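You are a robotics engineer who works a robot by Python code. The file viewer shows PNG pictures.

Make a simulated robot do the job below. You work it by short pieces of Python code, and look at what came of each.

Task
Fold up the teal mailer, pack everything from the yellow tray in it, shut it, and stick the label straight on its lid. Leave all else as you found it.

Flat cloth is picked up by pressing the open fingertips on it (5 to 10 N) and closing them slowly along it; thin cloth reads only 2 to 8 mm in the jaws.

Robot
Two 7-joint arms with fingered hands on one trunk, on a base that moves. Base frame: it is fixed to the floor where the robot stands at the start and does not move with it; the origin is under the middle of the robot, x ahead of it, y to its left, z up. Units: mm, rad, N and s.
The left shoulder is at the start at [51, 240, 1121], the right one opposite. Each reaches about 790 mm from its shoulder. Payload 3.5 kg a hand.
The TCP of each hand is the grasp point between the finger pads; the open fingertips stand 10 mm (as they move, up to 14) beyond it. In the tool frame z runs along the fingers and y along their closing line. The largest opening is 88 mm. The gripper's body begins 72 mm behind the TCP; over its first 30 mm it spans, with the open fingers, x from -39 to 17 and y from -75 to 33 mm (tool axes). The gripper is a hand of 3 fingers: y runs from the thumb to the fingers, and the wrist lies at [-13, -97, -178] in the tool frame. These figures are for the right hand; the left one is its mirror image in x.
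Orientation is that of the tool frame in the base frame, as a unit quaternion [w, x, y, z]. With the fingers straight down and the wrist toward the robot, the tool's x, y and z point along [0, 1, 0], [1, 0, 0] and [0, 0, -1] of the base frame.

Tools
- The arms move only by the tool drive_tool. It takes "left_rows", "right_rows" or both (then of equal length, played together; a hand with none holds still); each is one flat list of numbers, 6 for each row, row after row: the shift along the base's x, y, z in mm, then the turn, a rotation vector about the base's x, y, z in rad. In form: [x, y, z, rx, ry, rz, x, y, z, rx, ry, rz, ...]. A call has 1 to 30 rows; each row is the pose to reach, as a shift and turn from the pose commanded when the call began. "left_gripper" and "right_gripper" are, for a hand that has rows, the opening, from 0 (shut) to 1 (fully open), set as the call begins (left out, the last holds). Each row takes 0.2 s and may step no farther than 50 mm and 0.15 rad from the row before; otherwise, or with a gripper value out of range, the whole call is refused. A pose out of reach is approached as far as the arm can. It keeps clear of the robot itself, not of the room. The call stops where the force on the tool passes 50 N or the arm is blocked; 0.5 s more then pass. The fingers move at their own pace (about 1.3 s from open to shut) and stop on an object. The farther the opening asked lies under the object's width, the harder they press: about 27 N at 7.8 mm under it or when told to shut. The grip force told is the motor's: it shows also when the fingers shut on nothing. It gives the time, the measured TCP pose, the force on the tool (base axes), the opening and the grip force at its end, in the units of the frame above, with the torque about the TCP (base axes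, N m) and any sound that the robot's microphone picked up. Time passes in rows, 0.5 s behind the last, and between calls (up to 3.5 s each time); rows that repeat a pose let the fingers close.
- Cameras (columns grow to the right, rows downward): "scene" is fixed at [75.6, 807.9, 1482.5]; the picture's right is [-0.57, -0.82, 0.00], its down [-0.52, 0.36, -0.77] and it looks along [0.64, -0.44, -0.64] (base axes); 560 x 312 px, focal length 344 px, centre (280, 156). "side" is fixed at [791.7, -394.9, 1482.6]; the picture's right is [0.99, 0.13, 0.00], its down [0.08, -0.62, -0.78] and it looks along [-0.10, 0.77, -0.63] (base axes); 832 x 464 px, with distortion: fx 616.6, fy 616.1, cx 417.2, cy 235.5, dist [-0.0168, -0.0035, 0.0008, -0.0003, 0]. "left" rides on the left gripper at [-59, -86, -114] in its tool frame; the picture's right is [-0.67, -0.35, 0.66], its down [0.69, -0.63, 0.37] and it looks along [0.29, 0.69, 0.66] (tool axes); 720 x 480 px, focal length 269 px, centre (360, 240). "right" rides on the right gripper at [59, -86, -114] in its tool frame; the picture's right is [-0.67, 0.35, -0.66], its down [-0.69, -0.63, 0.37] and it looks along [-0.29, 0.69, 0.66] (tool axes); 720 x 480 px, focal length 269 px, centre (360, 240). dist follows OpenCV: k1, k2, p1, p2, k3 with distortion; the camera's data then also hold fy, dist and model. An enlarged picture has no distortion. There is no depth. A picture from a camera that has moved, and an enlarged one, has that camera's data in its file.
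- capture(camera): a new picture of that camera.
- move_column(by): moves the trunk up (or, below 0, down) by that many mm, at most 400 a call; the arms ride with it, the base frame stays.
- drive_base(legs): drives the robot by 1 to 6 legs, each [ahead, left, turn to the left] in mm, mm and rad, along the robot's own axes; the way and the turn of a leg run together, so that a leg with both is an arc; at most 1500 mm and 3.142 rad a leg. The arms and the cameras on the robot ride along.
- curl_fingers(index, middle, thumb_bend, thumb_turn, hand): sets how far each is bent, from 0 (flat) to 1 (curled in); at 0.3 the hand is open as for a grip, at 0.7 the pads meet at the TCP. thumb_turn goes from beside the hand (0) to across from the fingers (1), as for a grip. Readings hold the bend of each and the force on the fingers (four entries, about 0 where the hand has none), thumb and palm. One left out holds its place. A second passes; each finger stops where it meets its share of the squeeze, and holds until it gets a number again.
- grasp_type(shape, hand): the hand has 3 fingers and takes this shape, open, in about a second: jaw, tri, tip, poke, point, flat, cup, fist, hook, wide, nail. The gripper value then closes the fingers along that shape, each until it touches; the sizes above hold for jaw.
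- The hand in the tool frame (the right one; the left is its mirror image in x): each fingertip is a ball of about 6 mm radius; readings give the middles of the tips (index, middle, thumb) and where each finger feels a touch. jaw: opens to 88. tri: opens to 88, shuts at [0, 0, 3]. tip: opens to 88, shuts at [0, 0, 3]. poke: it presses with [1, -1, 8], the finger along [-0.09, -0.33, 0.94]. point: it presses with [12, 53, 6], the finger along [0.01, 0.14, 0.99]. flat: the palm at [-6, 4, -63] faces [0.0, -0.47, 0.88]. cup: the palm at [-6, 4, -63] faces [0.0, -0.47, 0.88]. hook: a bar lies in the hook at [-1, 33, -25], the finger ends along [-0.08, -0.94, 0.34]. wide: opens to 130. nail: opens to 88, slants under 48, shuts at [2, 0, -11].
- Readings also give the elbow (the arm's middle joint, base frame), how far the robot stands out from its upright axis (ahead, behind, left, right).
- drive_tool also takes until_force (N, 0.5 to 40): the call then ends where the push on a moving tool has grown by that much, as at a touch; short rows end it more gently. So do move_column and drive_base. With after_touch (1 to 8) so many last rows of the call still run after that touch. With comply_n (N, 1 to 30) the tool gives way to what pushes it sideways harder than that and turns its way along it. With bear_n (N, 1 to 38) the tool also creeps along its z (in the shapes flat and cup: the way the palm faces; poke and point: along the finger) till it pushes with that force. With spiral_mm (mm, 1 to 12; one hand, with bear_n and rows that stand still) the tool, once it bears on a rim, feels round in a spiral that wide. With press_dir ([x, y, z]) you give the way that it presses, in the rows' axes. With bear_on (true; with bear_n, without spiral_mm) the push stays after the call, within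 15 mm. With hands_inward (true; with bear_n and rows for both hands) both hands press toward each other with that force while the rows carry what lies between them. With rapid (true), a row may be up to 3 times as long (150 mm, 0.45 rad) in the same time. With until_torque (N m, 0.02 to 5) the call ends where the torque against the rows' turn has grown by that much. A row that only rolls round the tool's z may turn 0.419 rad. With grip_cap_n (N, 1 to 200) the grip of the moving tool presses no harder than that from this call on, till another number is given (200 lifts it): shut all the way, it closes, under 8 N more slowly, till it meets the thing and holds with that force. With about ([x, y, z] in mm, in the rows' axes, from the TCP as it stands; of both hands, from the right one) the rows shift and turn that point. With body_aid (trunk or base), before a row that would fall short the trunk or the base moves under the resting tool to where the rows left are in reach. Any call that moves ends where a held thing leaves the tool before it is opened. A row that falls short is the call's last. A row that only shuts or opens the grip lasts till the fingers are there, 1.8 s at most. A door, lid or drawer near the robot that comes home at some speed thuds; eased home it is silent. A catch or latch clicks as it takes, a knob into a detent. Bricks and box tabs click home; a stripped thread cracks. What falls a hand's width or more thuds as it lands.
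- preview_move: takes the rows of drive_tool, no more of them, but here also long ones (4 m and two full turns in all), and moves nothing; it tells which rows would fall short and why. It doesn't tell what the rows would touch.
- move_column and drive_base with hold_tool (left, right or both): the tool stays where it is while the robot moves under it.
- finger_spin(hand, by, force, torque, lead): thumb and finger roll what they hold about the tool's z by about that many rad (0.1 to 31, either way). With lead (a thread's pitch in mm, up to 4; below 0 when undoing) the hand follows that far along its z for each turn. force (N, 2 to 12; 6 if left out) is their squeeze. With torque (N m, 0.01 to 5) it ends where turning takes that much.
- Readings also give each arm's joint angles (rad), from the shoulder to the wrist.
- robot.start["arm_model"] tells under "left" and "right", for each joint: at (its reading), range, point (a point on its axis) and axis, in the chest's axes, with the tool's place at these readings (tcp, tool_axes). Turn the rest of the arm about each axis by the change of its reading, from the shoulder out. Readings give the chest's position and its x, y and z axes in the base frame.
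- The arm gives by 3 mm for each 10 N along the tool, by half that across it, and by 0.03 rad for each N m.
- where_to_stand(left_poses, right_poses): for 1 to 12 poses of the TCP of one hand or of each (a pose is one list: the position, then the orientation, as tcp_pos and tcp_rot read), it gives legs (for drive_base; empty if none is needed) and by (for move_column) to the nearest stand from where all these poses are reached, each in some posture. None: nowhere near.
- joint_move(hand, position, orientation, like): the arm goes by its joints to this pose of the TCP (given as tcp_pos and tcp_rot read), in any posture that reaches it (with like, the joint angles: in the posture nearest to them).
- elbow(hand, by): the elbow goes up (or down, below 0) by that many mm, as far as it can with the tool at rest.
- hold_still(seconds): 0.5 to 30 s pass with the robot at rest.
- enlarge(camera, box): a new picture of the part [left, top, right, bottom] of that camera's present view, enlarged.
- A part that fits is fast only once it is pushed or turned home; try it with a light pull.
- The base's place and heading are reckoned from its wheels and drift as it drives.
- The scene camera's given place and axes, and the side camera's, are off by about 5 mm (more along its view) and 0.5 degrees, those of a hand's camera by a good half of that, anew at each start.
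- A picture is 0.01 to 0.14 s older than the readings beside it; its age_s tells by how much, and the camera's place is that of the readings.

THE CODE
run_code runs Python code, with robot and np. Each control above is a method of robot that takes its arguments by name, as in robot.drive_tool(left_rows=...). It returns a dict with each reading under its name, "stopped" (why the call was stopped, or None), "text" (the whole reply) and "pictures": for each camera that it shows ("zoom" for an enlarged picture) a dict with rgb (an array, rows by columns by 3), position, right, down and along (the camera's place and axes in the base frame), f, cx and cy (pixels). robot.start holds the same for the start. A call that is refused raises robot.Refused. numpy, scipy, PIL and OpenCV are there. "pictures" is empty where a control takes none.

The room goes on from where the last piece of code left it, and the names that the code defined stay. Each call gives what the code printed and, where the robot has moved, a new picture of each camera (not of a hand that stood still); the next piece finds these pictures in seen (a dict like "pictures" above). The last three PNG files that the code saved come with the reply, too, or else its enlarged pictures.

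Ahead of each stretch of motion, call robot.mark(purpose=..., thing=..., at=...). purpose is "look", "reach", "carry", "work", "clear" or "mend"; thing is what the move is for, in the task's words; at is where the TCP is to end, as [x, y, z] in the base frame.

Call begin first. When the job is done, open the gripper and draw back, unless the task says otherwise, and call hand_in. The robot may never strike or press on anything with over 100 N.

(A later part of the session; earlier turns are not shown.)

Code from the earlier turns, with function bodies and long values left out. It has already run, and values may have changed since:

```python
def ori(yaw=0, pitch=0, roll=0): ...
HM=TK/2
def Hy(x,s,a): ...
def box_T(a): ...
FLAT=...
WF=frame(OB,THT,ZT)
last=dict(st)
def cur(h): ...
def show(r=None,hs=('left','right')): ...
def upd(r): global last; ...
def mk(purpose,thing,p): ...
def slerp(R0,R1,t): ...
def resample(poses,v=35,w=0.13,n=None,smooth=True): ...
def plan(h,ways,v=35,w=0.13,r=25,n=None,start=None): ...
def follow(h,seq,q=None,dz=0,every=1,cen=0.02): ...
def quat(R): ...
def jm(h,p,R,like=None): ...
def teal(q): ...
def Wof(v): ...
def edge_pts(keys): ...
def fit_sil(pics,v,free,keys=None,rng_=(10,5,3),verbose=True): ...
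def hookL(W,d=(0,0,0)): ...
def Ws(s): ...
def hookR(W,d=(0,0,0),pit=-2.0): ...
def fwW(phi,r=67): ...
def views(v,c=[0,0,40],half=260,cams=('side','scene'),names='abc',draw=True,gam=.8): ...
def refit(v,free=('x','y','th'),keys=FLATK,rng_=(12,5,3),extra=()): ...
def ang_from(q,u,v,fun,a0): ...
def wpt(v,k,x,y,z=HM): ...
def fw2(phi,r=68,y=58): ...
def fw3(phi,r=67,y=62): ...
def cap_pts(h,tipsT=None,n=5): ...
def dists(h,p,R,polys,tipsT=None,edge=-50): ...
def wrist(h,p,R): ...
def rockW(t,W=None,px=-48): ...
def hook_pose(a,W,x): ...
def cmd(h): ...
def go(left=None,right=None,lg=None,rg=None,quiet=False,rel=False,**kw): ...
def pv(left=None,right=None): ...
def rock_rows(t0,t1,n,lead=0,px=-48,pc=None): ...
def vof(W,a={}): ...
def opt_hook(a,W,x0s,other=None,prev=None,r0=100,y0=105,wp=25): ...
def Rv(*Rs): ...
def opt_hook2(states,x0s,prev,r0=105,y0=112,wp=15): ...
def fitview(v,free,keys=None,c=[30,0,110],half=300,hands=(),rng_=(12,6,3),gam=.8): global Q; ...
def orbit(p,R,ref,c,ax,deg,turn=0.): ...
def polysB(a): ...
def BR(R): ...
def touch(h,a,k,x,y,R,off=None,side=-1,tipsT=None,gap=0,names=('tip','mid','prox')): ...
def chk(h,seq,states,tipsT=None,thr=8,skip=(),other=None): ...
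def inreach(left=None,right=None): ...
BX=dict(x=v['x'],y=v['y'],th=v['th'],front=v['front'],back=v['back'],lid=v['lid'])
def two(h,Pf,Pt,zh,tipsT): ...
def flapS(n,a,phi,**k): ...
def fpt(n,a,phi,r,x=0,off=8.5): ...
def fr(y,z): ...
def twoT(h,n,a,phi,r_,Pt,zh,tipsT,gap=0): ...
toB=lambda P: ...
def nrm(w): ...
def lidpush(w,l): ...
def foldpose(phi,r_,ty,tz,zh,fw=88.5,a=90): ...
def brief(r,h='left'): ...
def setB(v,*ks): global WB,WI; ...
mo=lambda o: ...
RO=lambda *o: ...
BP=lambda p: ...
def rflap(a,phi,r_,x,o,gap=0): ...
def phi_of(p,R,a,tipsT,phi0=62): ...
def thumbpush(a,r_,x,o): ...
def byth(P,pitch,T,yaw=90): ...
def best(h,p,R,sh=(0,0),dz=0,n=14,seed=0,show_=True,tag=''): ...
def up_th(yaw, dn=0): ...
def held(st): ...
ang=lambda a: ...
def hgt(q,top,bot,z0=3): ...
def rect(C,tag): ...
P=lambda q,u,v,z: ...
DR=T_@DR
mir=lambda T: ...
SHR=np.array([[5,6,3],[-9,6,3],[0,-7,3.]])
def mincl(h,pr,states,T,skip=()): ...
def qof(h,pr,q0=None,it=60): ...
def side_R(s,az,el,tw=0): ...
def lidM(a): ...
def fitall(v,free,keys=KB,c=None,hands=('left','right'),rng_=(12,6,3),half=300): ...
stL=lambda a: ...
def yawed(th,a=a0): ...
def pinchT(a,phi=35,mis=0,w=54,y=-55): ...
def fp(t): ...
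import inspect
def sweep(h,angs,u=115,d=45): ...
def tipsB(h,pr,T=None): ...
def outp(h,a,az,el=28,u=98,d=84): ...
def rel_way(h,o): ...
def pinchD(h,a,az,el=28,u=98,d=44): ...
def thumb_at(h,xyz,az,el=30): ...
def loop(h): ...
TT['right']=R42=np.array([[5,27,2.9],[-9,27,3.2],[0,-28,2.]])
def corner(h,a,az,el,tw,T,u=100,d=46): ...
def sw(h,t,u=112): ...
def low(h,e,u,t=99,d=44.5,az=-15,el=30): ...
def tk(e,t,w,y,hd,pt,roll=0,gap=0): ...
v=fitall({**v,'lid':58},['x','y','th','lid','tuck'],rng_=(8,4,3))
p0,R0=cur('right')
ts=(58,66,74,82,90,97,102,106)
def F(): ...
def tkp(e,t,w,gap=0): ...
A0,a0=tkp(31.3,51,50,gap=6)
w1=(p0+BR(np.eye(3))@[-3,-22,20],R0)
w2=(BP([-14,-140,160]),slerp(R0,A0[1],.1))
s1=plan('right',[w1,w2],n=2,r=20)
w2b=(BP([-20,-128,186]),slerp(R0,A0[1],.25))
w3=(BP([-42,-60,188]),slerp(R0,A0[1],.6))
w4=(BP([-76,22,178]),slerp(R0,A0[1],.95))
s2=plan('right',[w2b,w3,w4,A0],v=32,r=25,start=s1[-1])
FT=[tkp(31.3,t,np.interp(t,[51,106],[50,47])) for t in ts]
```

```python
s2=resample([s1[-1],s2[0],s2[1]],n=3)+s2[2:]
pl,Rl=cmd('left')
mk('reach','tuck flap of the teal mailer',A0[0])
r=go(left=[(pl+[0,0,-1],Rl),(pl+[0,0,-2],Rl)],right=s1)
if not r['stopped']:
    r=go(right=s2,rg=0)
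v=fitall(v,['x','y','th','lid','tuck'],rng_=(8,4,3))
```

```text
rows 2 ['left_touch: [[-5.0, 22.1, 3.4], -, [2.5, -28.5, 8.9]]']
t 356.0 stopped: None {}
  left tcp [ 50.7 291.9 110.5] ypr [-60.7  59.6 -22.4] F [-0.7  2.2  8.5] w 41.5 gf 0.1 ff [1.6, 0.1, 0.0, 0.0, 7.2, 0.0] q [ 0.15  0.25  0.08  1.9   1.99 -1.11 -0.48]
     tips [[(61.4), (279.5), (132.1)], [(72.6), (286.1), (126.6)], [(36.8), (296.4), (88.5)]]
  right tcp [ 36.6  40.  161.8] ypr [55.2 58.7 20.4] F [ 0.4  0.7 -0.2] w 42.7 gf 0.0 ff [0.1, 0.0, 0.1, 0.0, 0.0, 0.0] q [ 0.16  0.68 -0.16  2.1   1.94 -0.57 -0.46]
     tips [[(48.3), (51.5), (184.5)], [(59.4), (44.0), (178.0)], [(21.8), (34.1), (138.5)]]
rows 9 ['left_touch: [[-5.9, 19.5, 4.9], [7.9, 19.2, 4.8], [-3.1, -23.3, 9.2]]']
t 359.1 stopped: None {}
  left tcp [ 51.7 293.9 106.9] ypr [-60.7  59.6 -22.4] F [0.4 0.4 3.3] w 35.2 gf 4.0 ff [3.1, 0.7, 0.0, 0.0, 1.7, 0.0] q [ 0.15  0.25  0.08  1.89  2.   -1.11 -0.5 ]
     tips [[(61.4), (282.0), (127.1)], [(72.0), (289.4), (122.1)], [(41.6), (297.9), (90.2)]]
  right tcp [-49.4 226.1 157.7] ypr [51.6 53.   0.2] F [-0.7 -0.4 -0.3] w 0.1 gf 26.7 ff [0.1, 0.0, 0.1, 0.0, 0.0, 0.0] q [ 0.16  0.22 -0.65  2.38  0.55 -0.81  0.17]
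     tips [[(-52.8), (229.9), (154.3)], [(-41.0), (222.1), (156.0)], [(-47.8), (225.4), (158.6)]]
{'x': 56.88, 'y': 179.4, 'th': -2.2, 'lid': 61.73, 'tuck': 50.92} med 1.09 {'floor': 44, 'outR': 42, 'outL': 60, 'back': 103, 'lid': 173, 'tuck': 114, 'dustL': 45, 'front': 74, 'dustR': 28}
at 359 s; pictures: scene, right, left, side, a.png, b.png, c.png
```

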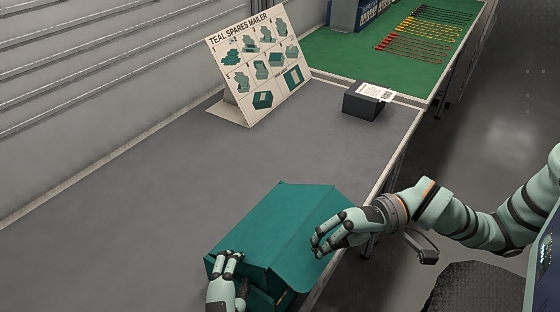

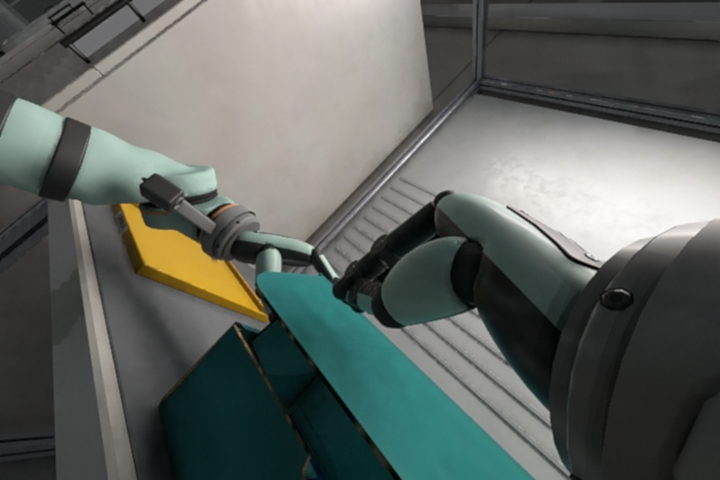

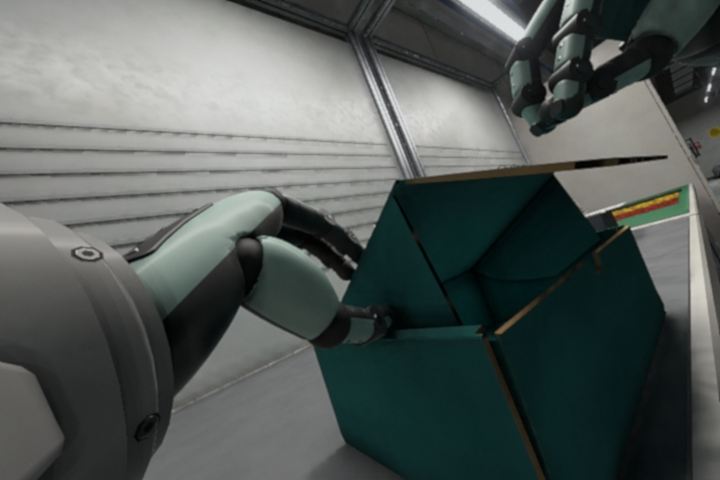

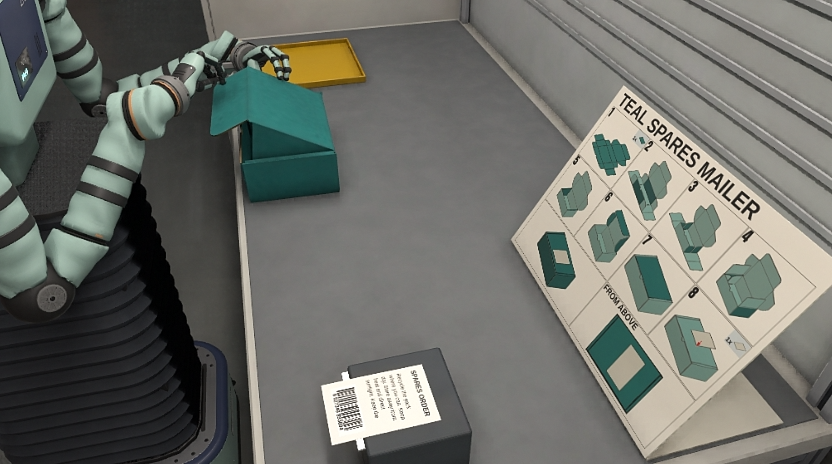

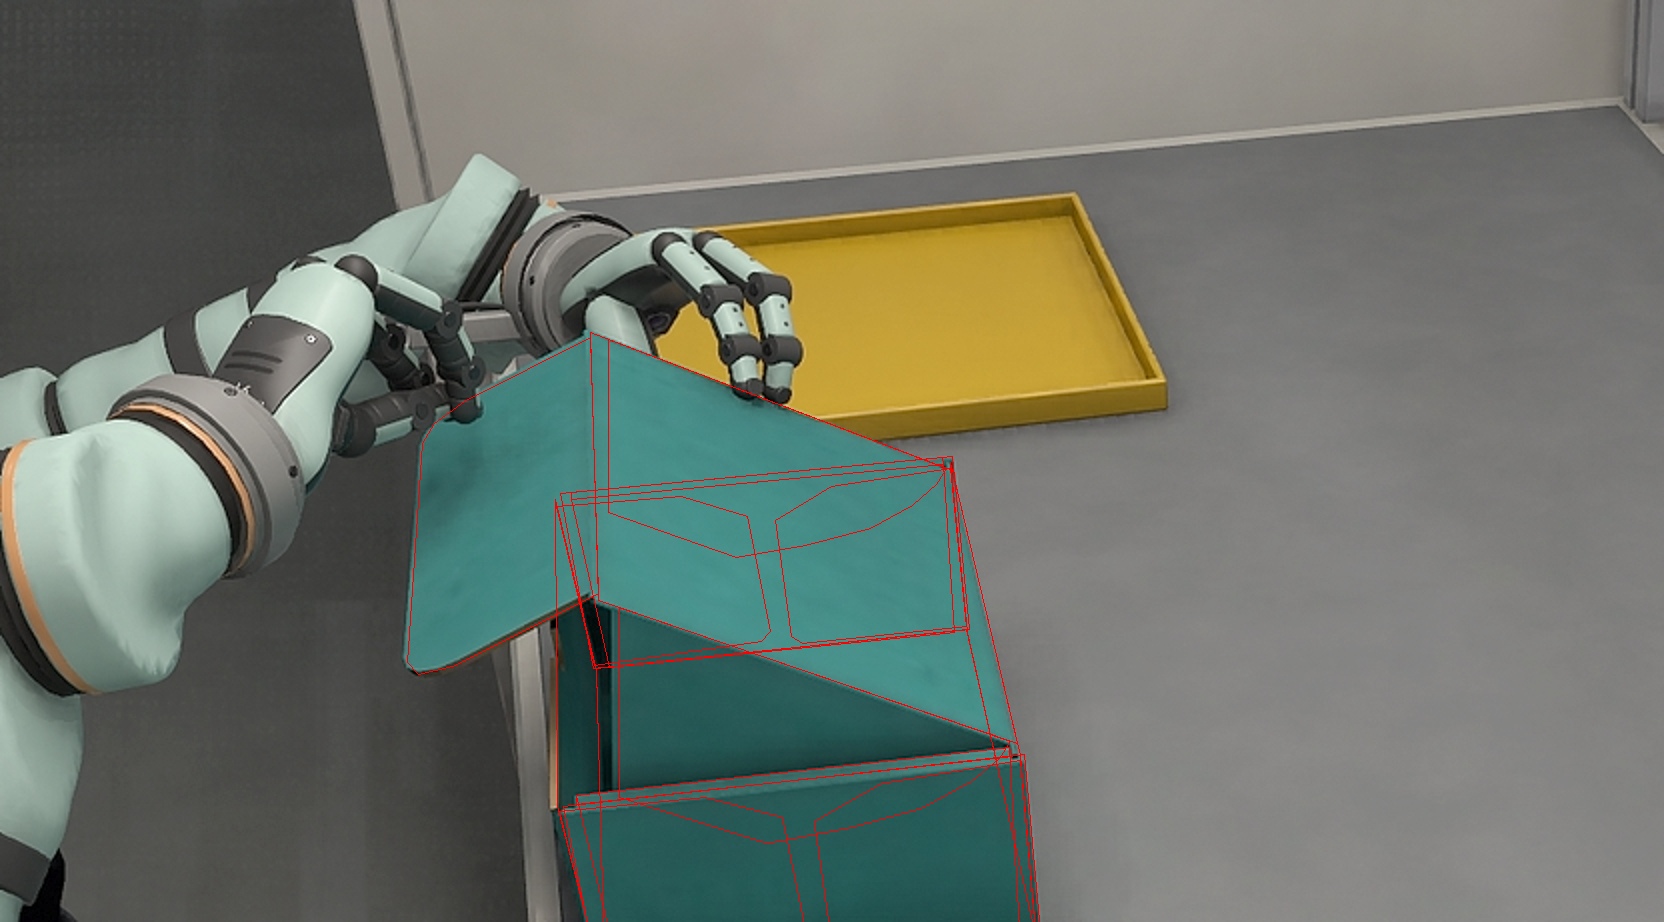

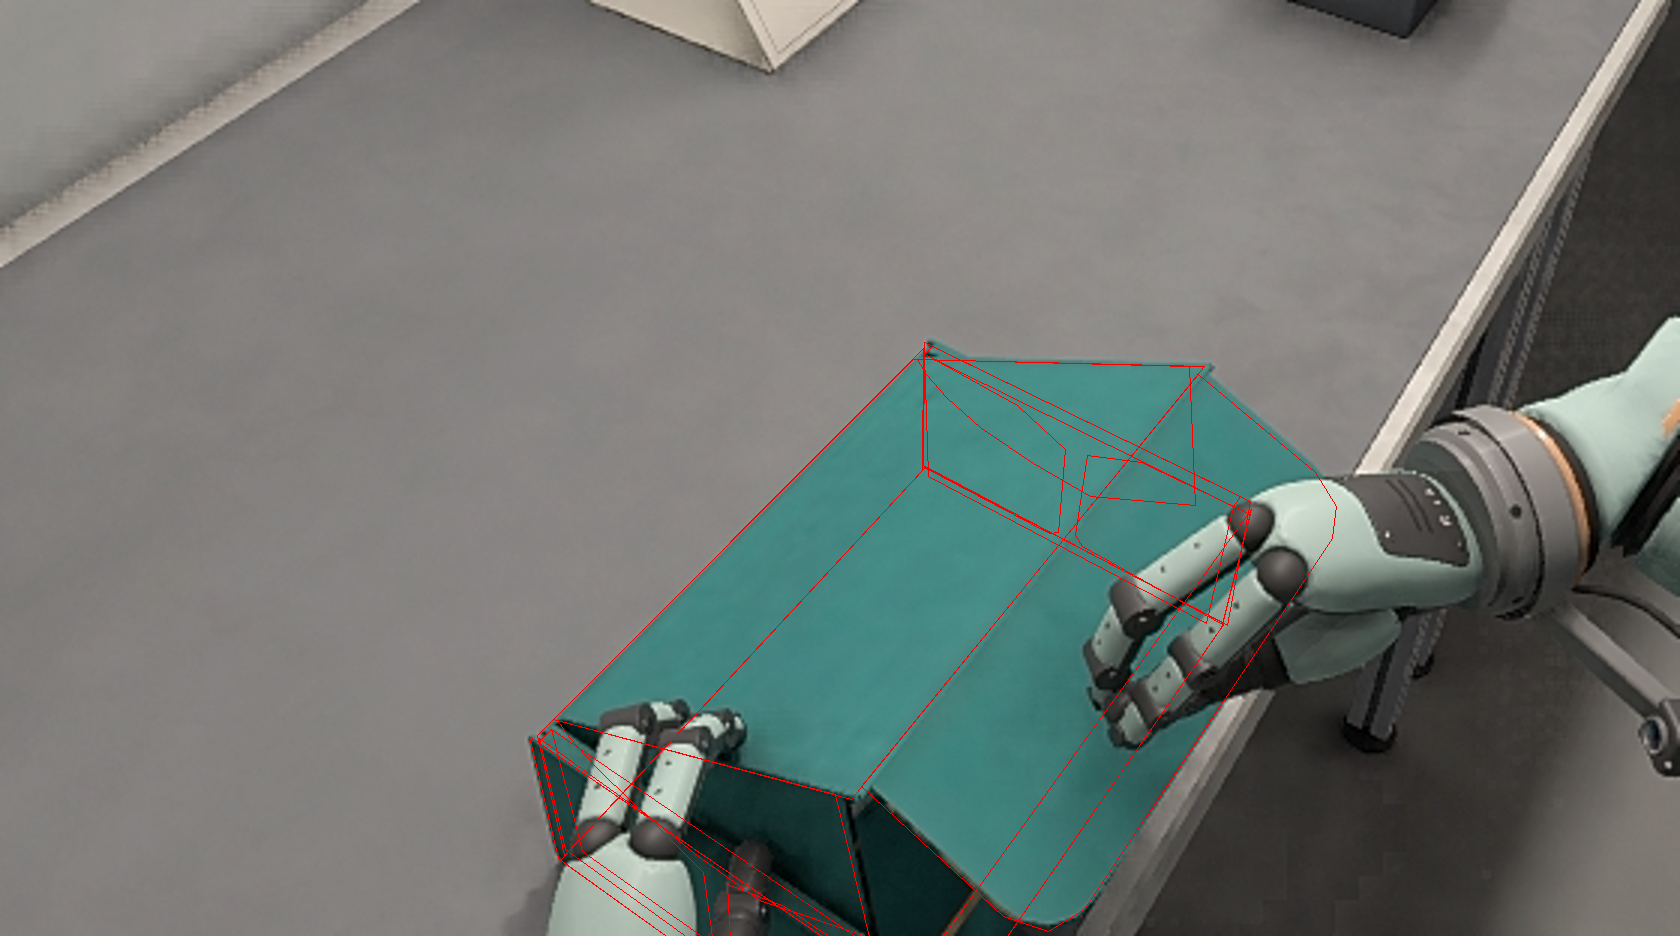

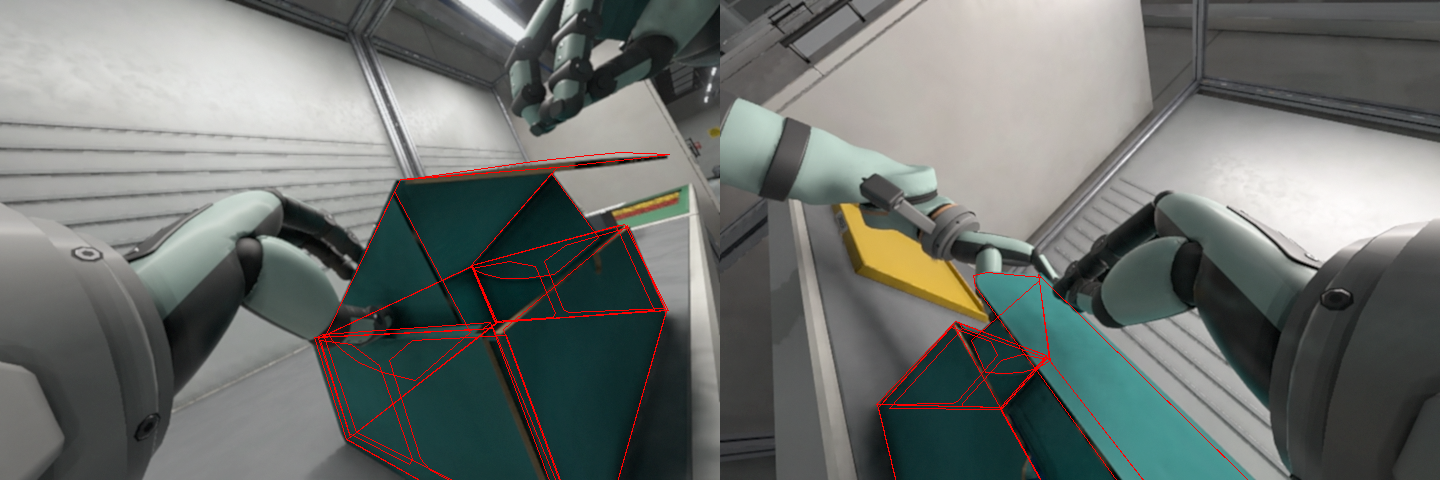

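```python
print(r['text'])
setB(v,'lid','tuck')
def tipXZ(e,t,L=73):
    w={**BX,'lid':90-e,'tuck':t};return (box_T(w)['tuck']@[305+L,60,0,1])[[0,2]],(box_T(w)['tuck']@[305+L,60,2.8,1])[[0,2]]
print(FLAT['front']);Tf=box_T(BX)['front'];xf=min(p[0] for p in FLAT['front'])
print('front top',(Tf@[xf,60,0,1])[[0,2]],(Tf@[xf,60,2.8,1])[[0,2]])
for e in(28.3,31,33):
    print(e,[(t,np.round(tipXZ(e,t)[1],1).tolist()) for t in(90,95,100,104,108)])
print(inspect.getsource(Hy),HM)
```

```text
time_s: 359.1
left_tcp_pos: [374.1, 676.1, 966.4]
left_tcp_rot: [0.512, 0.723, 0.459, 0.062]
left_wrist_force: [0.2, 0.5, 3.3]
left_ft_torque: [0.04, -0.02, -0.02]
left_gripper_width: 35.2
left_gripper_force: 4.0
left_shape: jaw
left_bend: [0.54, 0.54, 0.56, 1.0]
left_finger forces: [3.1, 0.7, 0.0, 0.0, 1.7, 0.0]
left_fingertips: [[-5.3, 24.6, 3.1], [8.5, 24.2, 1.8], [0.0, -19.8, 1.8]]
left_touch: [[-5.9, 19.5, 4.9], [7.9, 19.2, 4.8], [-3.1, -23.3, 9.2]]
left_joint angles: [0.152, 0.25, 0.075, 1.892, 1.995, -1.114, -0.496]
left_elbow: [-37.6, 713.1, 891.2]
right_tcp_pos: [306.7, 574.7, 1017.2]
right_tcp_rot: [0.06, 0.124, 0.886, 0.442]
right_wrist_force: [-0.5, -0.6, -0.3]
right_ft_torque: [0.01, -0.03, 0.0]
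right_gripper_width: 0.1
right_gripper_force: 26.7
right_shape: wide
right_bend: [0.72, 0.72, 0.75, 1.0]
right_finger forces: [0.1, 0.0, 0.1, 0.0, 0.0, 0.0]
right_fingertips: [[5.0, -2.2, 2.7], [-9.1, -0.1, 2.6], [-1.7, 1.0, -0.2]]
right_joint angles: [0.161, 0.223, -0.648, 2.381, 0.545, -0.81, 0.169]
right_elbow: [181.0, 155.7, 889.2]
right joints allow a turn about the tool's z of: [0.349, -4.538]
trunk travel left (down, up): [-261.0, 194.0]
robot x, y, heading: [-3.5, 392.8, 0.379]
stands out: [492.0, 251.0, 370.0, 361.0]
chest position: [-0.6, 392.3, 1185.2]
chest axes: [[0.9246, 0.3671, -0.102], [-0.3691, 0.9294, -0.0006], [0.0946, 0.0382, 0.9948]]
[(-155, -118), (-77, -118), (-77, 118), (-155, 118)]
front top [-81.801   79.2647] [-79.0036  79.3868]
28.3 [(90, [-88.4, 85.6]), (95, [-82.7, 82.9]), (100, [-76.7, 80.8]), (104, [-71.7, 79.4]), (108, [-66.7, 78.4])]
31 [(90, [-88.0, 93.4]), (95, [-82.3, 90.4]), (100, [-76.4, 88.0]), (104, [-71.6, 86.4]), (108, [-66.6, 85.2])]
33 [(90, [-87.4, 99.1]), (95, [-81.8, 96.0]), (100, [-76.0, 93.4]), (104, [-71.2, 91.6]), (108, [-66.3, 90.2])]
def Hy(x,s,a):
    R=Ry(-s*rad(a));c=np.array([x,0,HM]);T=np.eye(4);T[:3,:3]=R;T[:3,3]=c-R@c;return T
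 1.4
at 359 s; pictures: none, as the robot has not moved
```

```python
pl,Rl=cmd('left');print(pl,cur('left')[0])
mk('mend','lid of the teal mailer',pl+[0,0,3.5])
r=go(left=[(pl+[0,-0.5,3.5],Rl)])
r=upd(robot.curl_fingers(index=0.515,middle=0.515,thumb_bend=0.485,hand='left'));show(r,('left',))
print(last['left_bend'],last['left_fingertips'],last['left_touch'],tipsB('left',cur('left'),np.array(last['left_fingertips'])).round(1))
v=fitall({**v,'lid':59.5},['x','y','th','lid','tuck'],rng_=(8,4,3))
```

```text
[ 52.321  292.06   106.5456] [ 51.7452 293.898  106.8721]
rows 1 ['left_touch: [[-4.6, 18.1, 4.8], -, [-2.1, -27.2, 10.7]]']
t 359.9 stopped: None {}
  left tcp [ 52.  290.6 112.2] ypr [-60.8  59.5 -22.3] F [0.4 0.5 0.9] w 34.7 gf 0.5 ff [0.7, 0.1, 0.0, 0.1, 1.1, 0.0] q [ 0.15  0.25  0.07  1.91  1.98 -1.11 -0.48]
     tips [[(60.8), (279.2), (131.0)], [(71.7), (286.2), (124.5)], [(41.4), (295.2), (92.2)]]
  right tcp [-49.8 226.3 158. ] ypr [51.5 53.   0.1] F [ 0.6  0.1 -0.3] w 0.1 gf 27.2 ff [0.0, 0.0, 0.0, 0.0, 0.1, 0.1] q [ 0.16  0.22 -0.65  2.38  0.54 -0.81  0.17]
     tips [[(-53.2), (230.0), (154.6)], [(-41.4), (222.2), (156.3)], [(-48.1), (225.3), (158.1)]]
t 361.2 stopped: None {}
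  left tcp [ 52.1 291.9 112.6] ypr [-60.7  59.6 -22.2] F [1.6 1.  6.4] w 40.4 gf 3.8 ff [2.9, 0.0, 0.0, 0.0, 4.2, 0.0] q [ 0.16  0.25  0.07  1.91  1.98 -1.1  -0.48]
     tips [[(64.3), (278.7), (133.7)], [(74.5), (285.4), (129.9)], [(39.4), (297.5), (88.3)]]
[0.51, 0.51, 0.51, 1.0] [[-4.2, 27.1, 4.4], [8.5, 27.6, 3.1], [1.5, -27.7, 3.4]] [[-6.3, 22.9, 5.1], None, [5.9, -29.8, 9.9]] [[  3.6  99.5 133.7]
 [ 13.5 106.6 129.9]
 [-22.  117.3  88.3]]
{'x': 56.45, 'y': 178.28, 'th': -1.99, 'lid': 58.51, 'tuck': 51.23} med 1.09 {'floor': 37, 'outR': 42, 'outL': 60, 'back': 100, 'lid': 193, 'tuck': 104, 'dustL': 41, 'front': 70, 'dustR': 30}
at 361 s; pictures: scene, left, side, a.png, b.png, c.png
```

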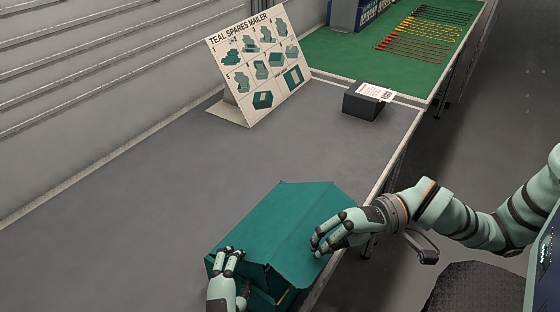

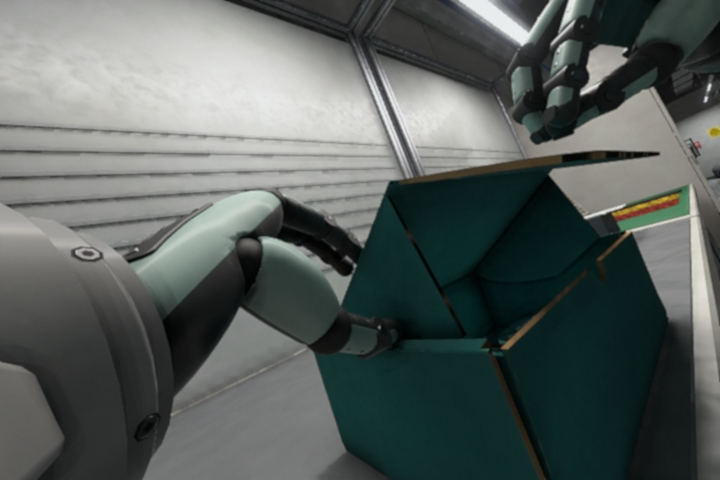

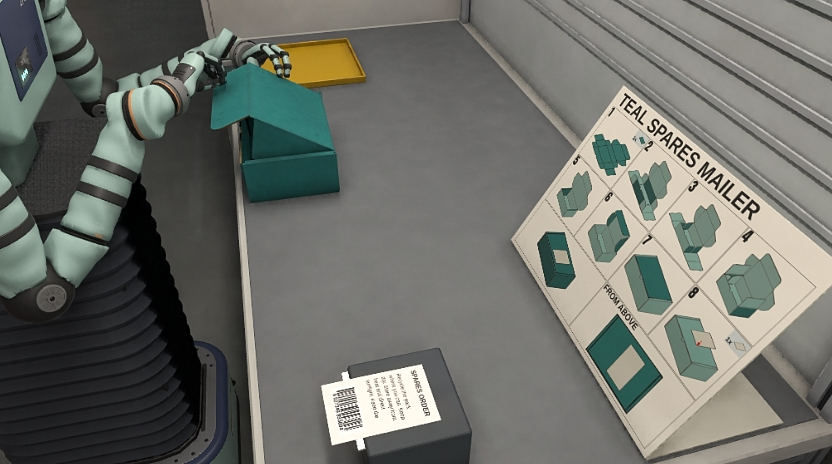

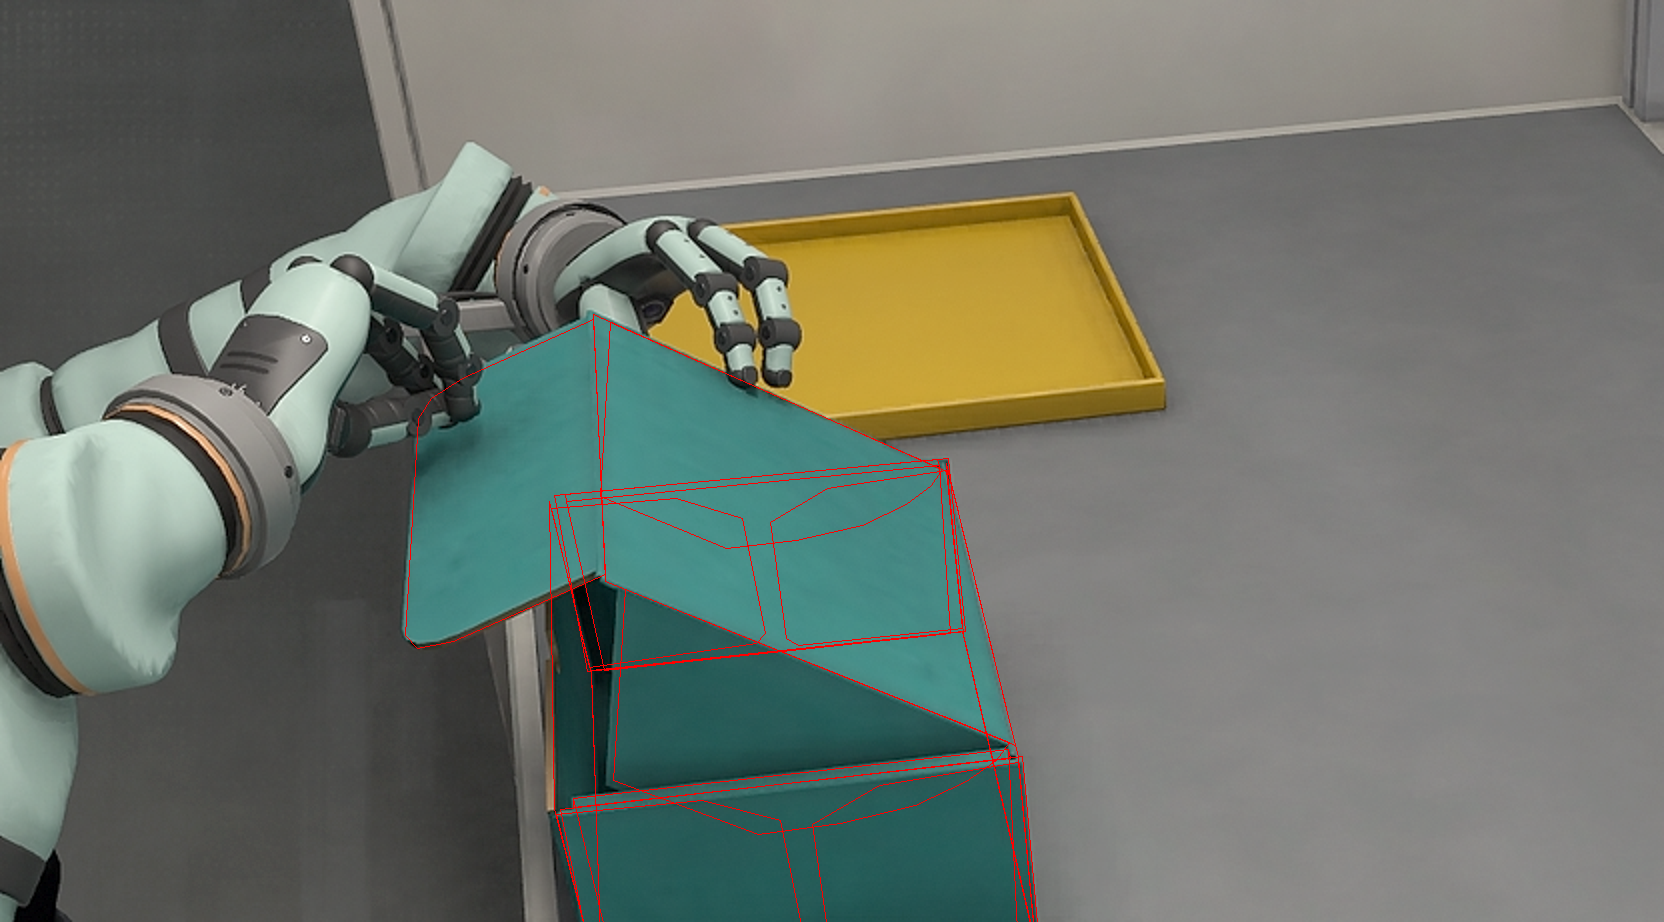

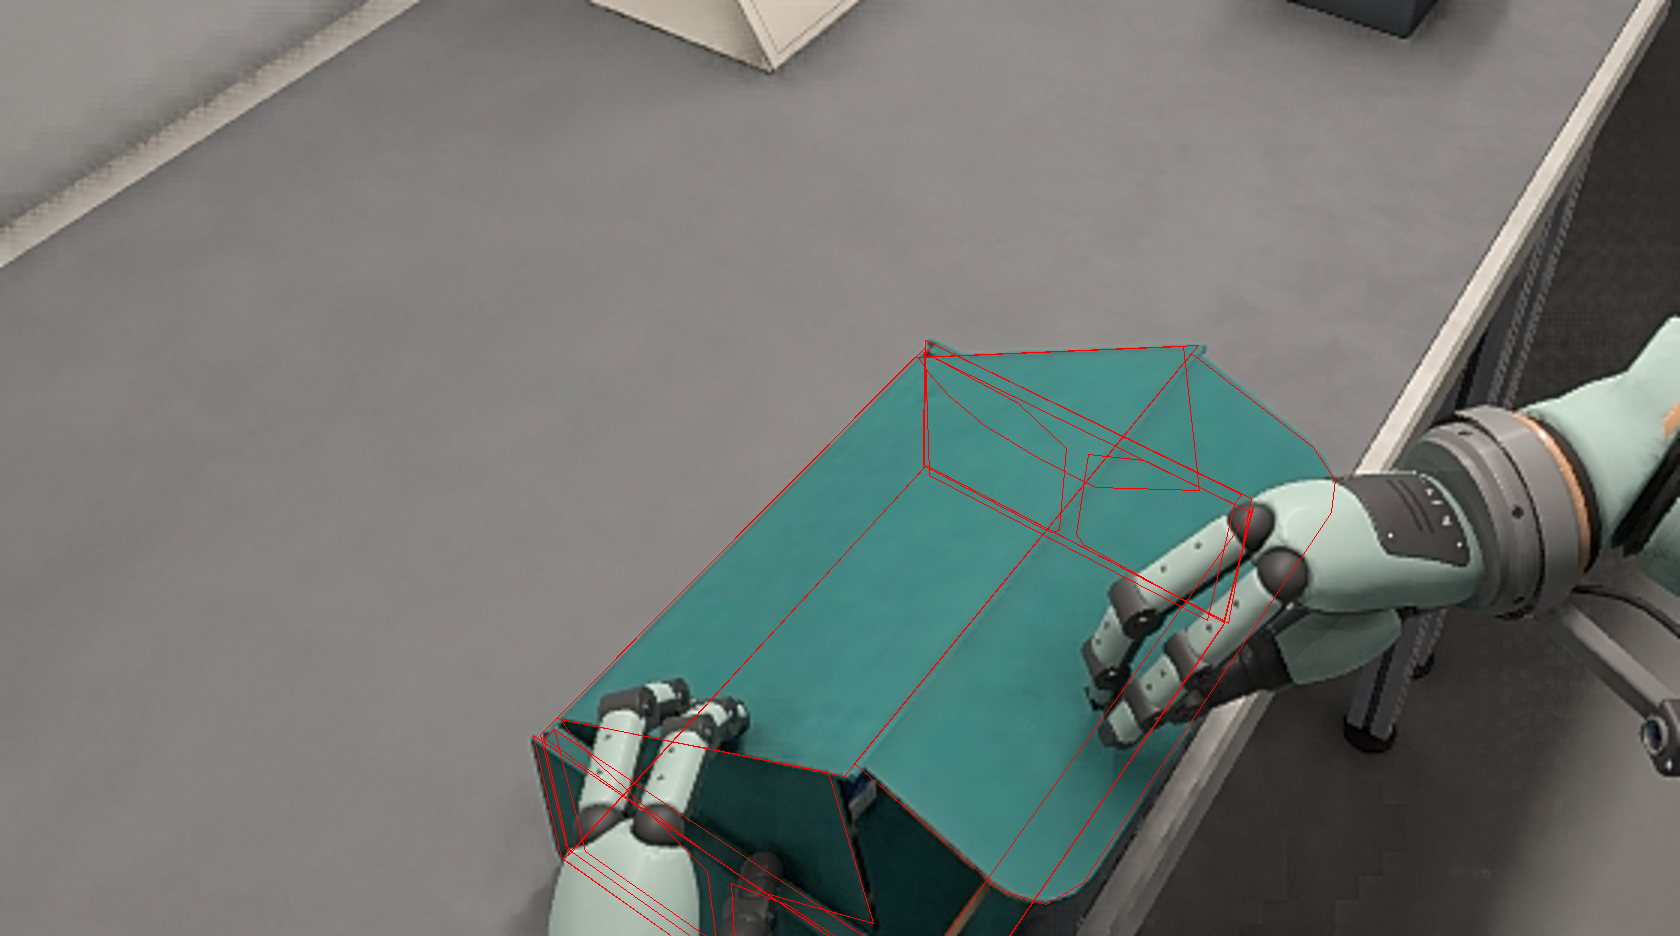

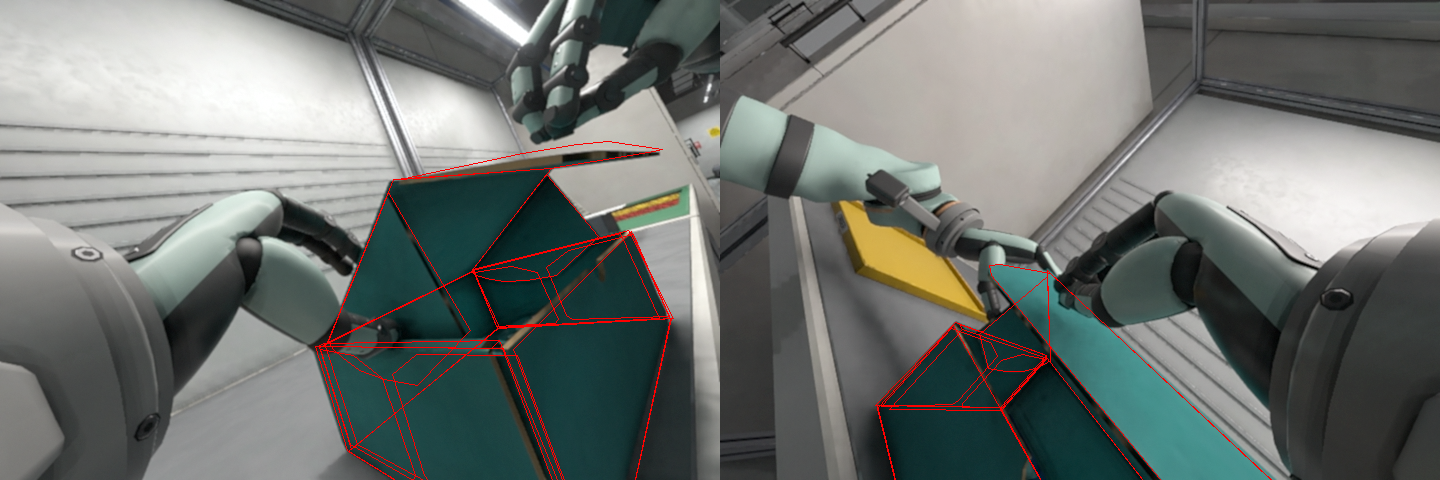

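```python
v.update(x=56.6,y=178.6,th=-2.05);setB(v,'lid','tuck')
SHW=np.array(last['right_fingertips'])
def tk(e,t,w,y,hd,pt,roll=0,gap=0):
    a={'lid':90-e,'tuck':t,'dustL':90,'dustR':90};R=BR(ori(hd,pt,roll))
    return touch('right',a,'tuck',305+w,y,R,off=SHW[1],side=-1,tipsT=SHW,gap=gap,names=('tip','ttip')),a
def tkp(e,t,w,gap=0): return tk(e,t,w,41,np.interp(t,[51,106],[54,50]),np.interp(t,[51,106],[53,60]),gap=gap)
ts=(52,60,68,76,84,91,97,102,107)
FT=[tkp(31.4,t,np.interp(t,[51,107],[49,43])) for t in ts];seq=[f[0] for f in FT]
chk('right',seq,[f[1] for f in FT],SHW,8)
if inreach(None,seq):
    mk('work','tuck flap of the teal mailer',seq[-1][0])
    r=go(right=seq)
    v=fitall({**v,'tuck':104},['x','y','th','lid','tuck'],rng_=(12,6,3))
```

```text
0 [-51. 226. 149.] [51.9 53.1  0. ] {'tuck:tip1': -0.1, 'tuck:ttip': 1.9, 'tuck:tip0': 5.0, 'tuck:thumb': 7.3} 
1 [-48. 226. 143.] [51.3 54.1  0. ] {'tuck:tip1': -0.1, 'tuck:ttip': 2.9, 'tuck:tip0': 6.8} 
2 [-44. 226. 137.] [50.7 55.2  0. ] {'tuck:tip1': -0.1, 'tuck:ttip': 3.7} 
3 [-40. 226. 132.] [50.1 56.2  0. ] {'tuck:tip1': -0.1, 'tuck:ttip': 4.5} 
4 [-36. 226. 128.] [49.6 57.2  0. ] {'tuck:tip1': -0.1, 'tuck:ttip': 5.2} 
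5 [-31. 226. 124.] [49.  58.1  0. ] {'tuck:tip1': -0.1, 'tuck:ttip': 5.7, 'tuck:mid1': 7.1} 
6 [-27. 225. 122.] [48.6 58.9  0. ] {'tuck:tip1': -0.1, 'tuck:mid1': 5.8, 'tuck:ttip': 6.1} 
7 [-24. 225. 121.] [48.2 59.5  0. ] {'tuck:tip1': -0.1, 'tuck:mid1': 4.6, 'tuck:ttip': 6.3} 
8 [-20. 225. 119.] [48. 60.  0.] {'tuck:tip1': -0.1, 'tuck:mid1': 3.4, 'tuck:ttip': 6.5} 
preview 9 ['every row is in reach']
rows 9 ['left_touch: [[-5.0, 22.2, 4.3], -, [4.7, -29.8, 9.0]]', 'stopped in row 5 (left hand): the held thing left the tool; the commanded pose is now the measured one']
t 362.8 stopped: stopped in row 5 (left hand): the held thing left the tool; the commanded pose is now the measured one {}
  left tcp [ 51.5 290.2 112.8] ypr [-60.5  59.4 -22.2] F [1.3 0.1 1.7] w 40.1 gf 0.6 ff [1.3, 0.1, 0.0, 0.0, 0.8, 0.0] q [ 0.15  0.25  0.07  1.9   1.98 -1.11 -0.48]
     tips [[(63.7), (276.9), (133.9)], [(73.9), (283.7), (130.1)], [(38.0), (297.0), (89.9)]]
  right tcp [-46.7 224.3 136.4] ypr [50.4 54.8  0.1] F [-1.1 -0.5  1. ] w 0.1 gf 10.7 ff [0.1, 0.0, 0.0, 0.1, 0.1, 0.0] q [ 0.11  0.25 -0.67  2.32  0.49 -0.65  0.1 ]
     tips [[(-49.2), (230.0), (135.0)], [(-37.8), (221.2), (136.7)], [(-44.2), (223.4), (135.7)]]
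{'x': 56.64, 'y': 177.99, 'th': -1.87, 'lid': 57.25, 'tuck': 100.99} med 1.21 {'floor': 59, 'outR': 36, 'outL': 58, 'back': 98, 'lid': 172, 'tuck': 58, 'dustL': 46, 'front': 86, 'dustR': 24}
at 363 s; pictures: scene, right, side, a.png, b.png, c.png
```

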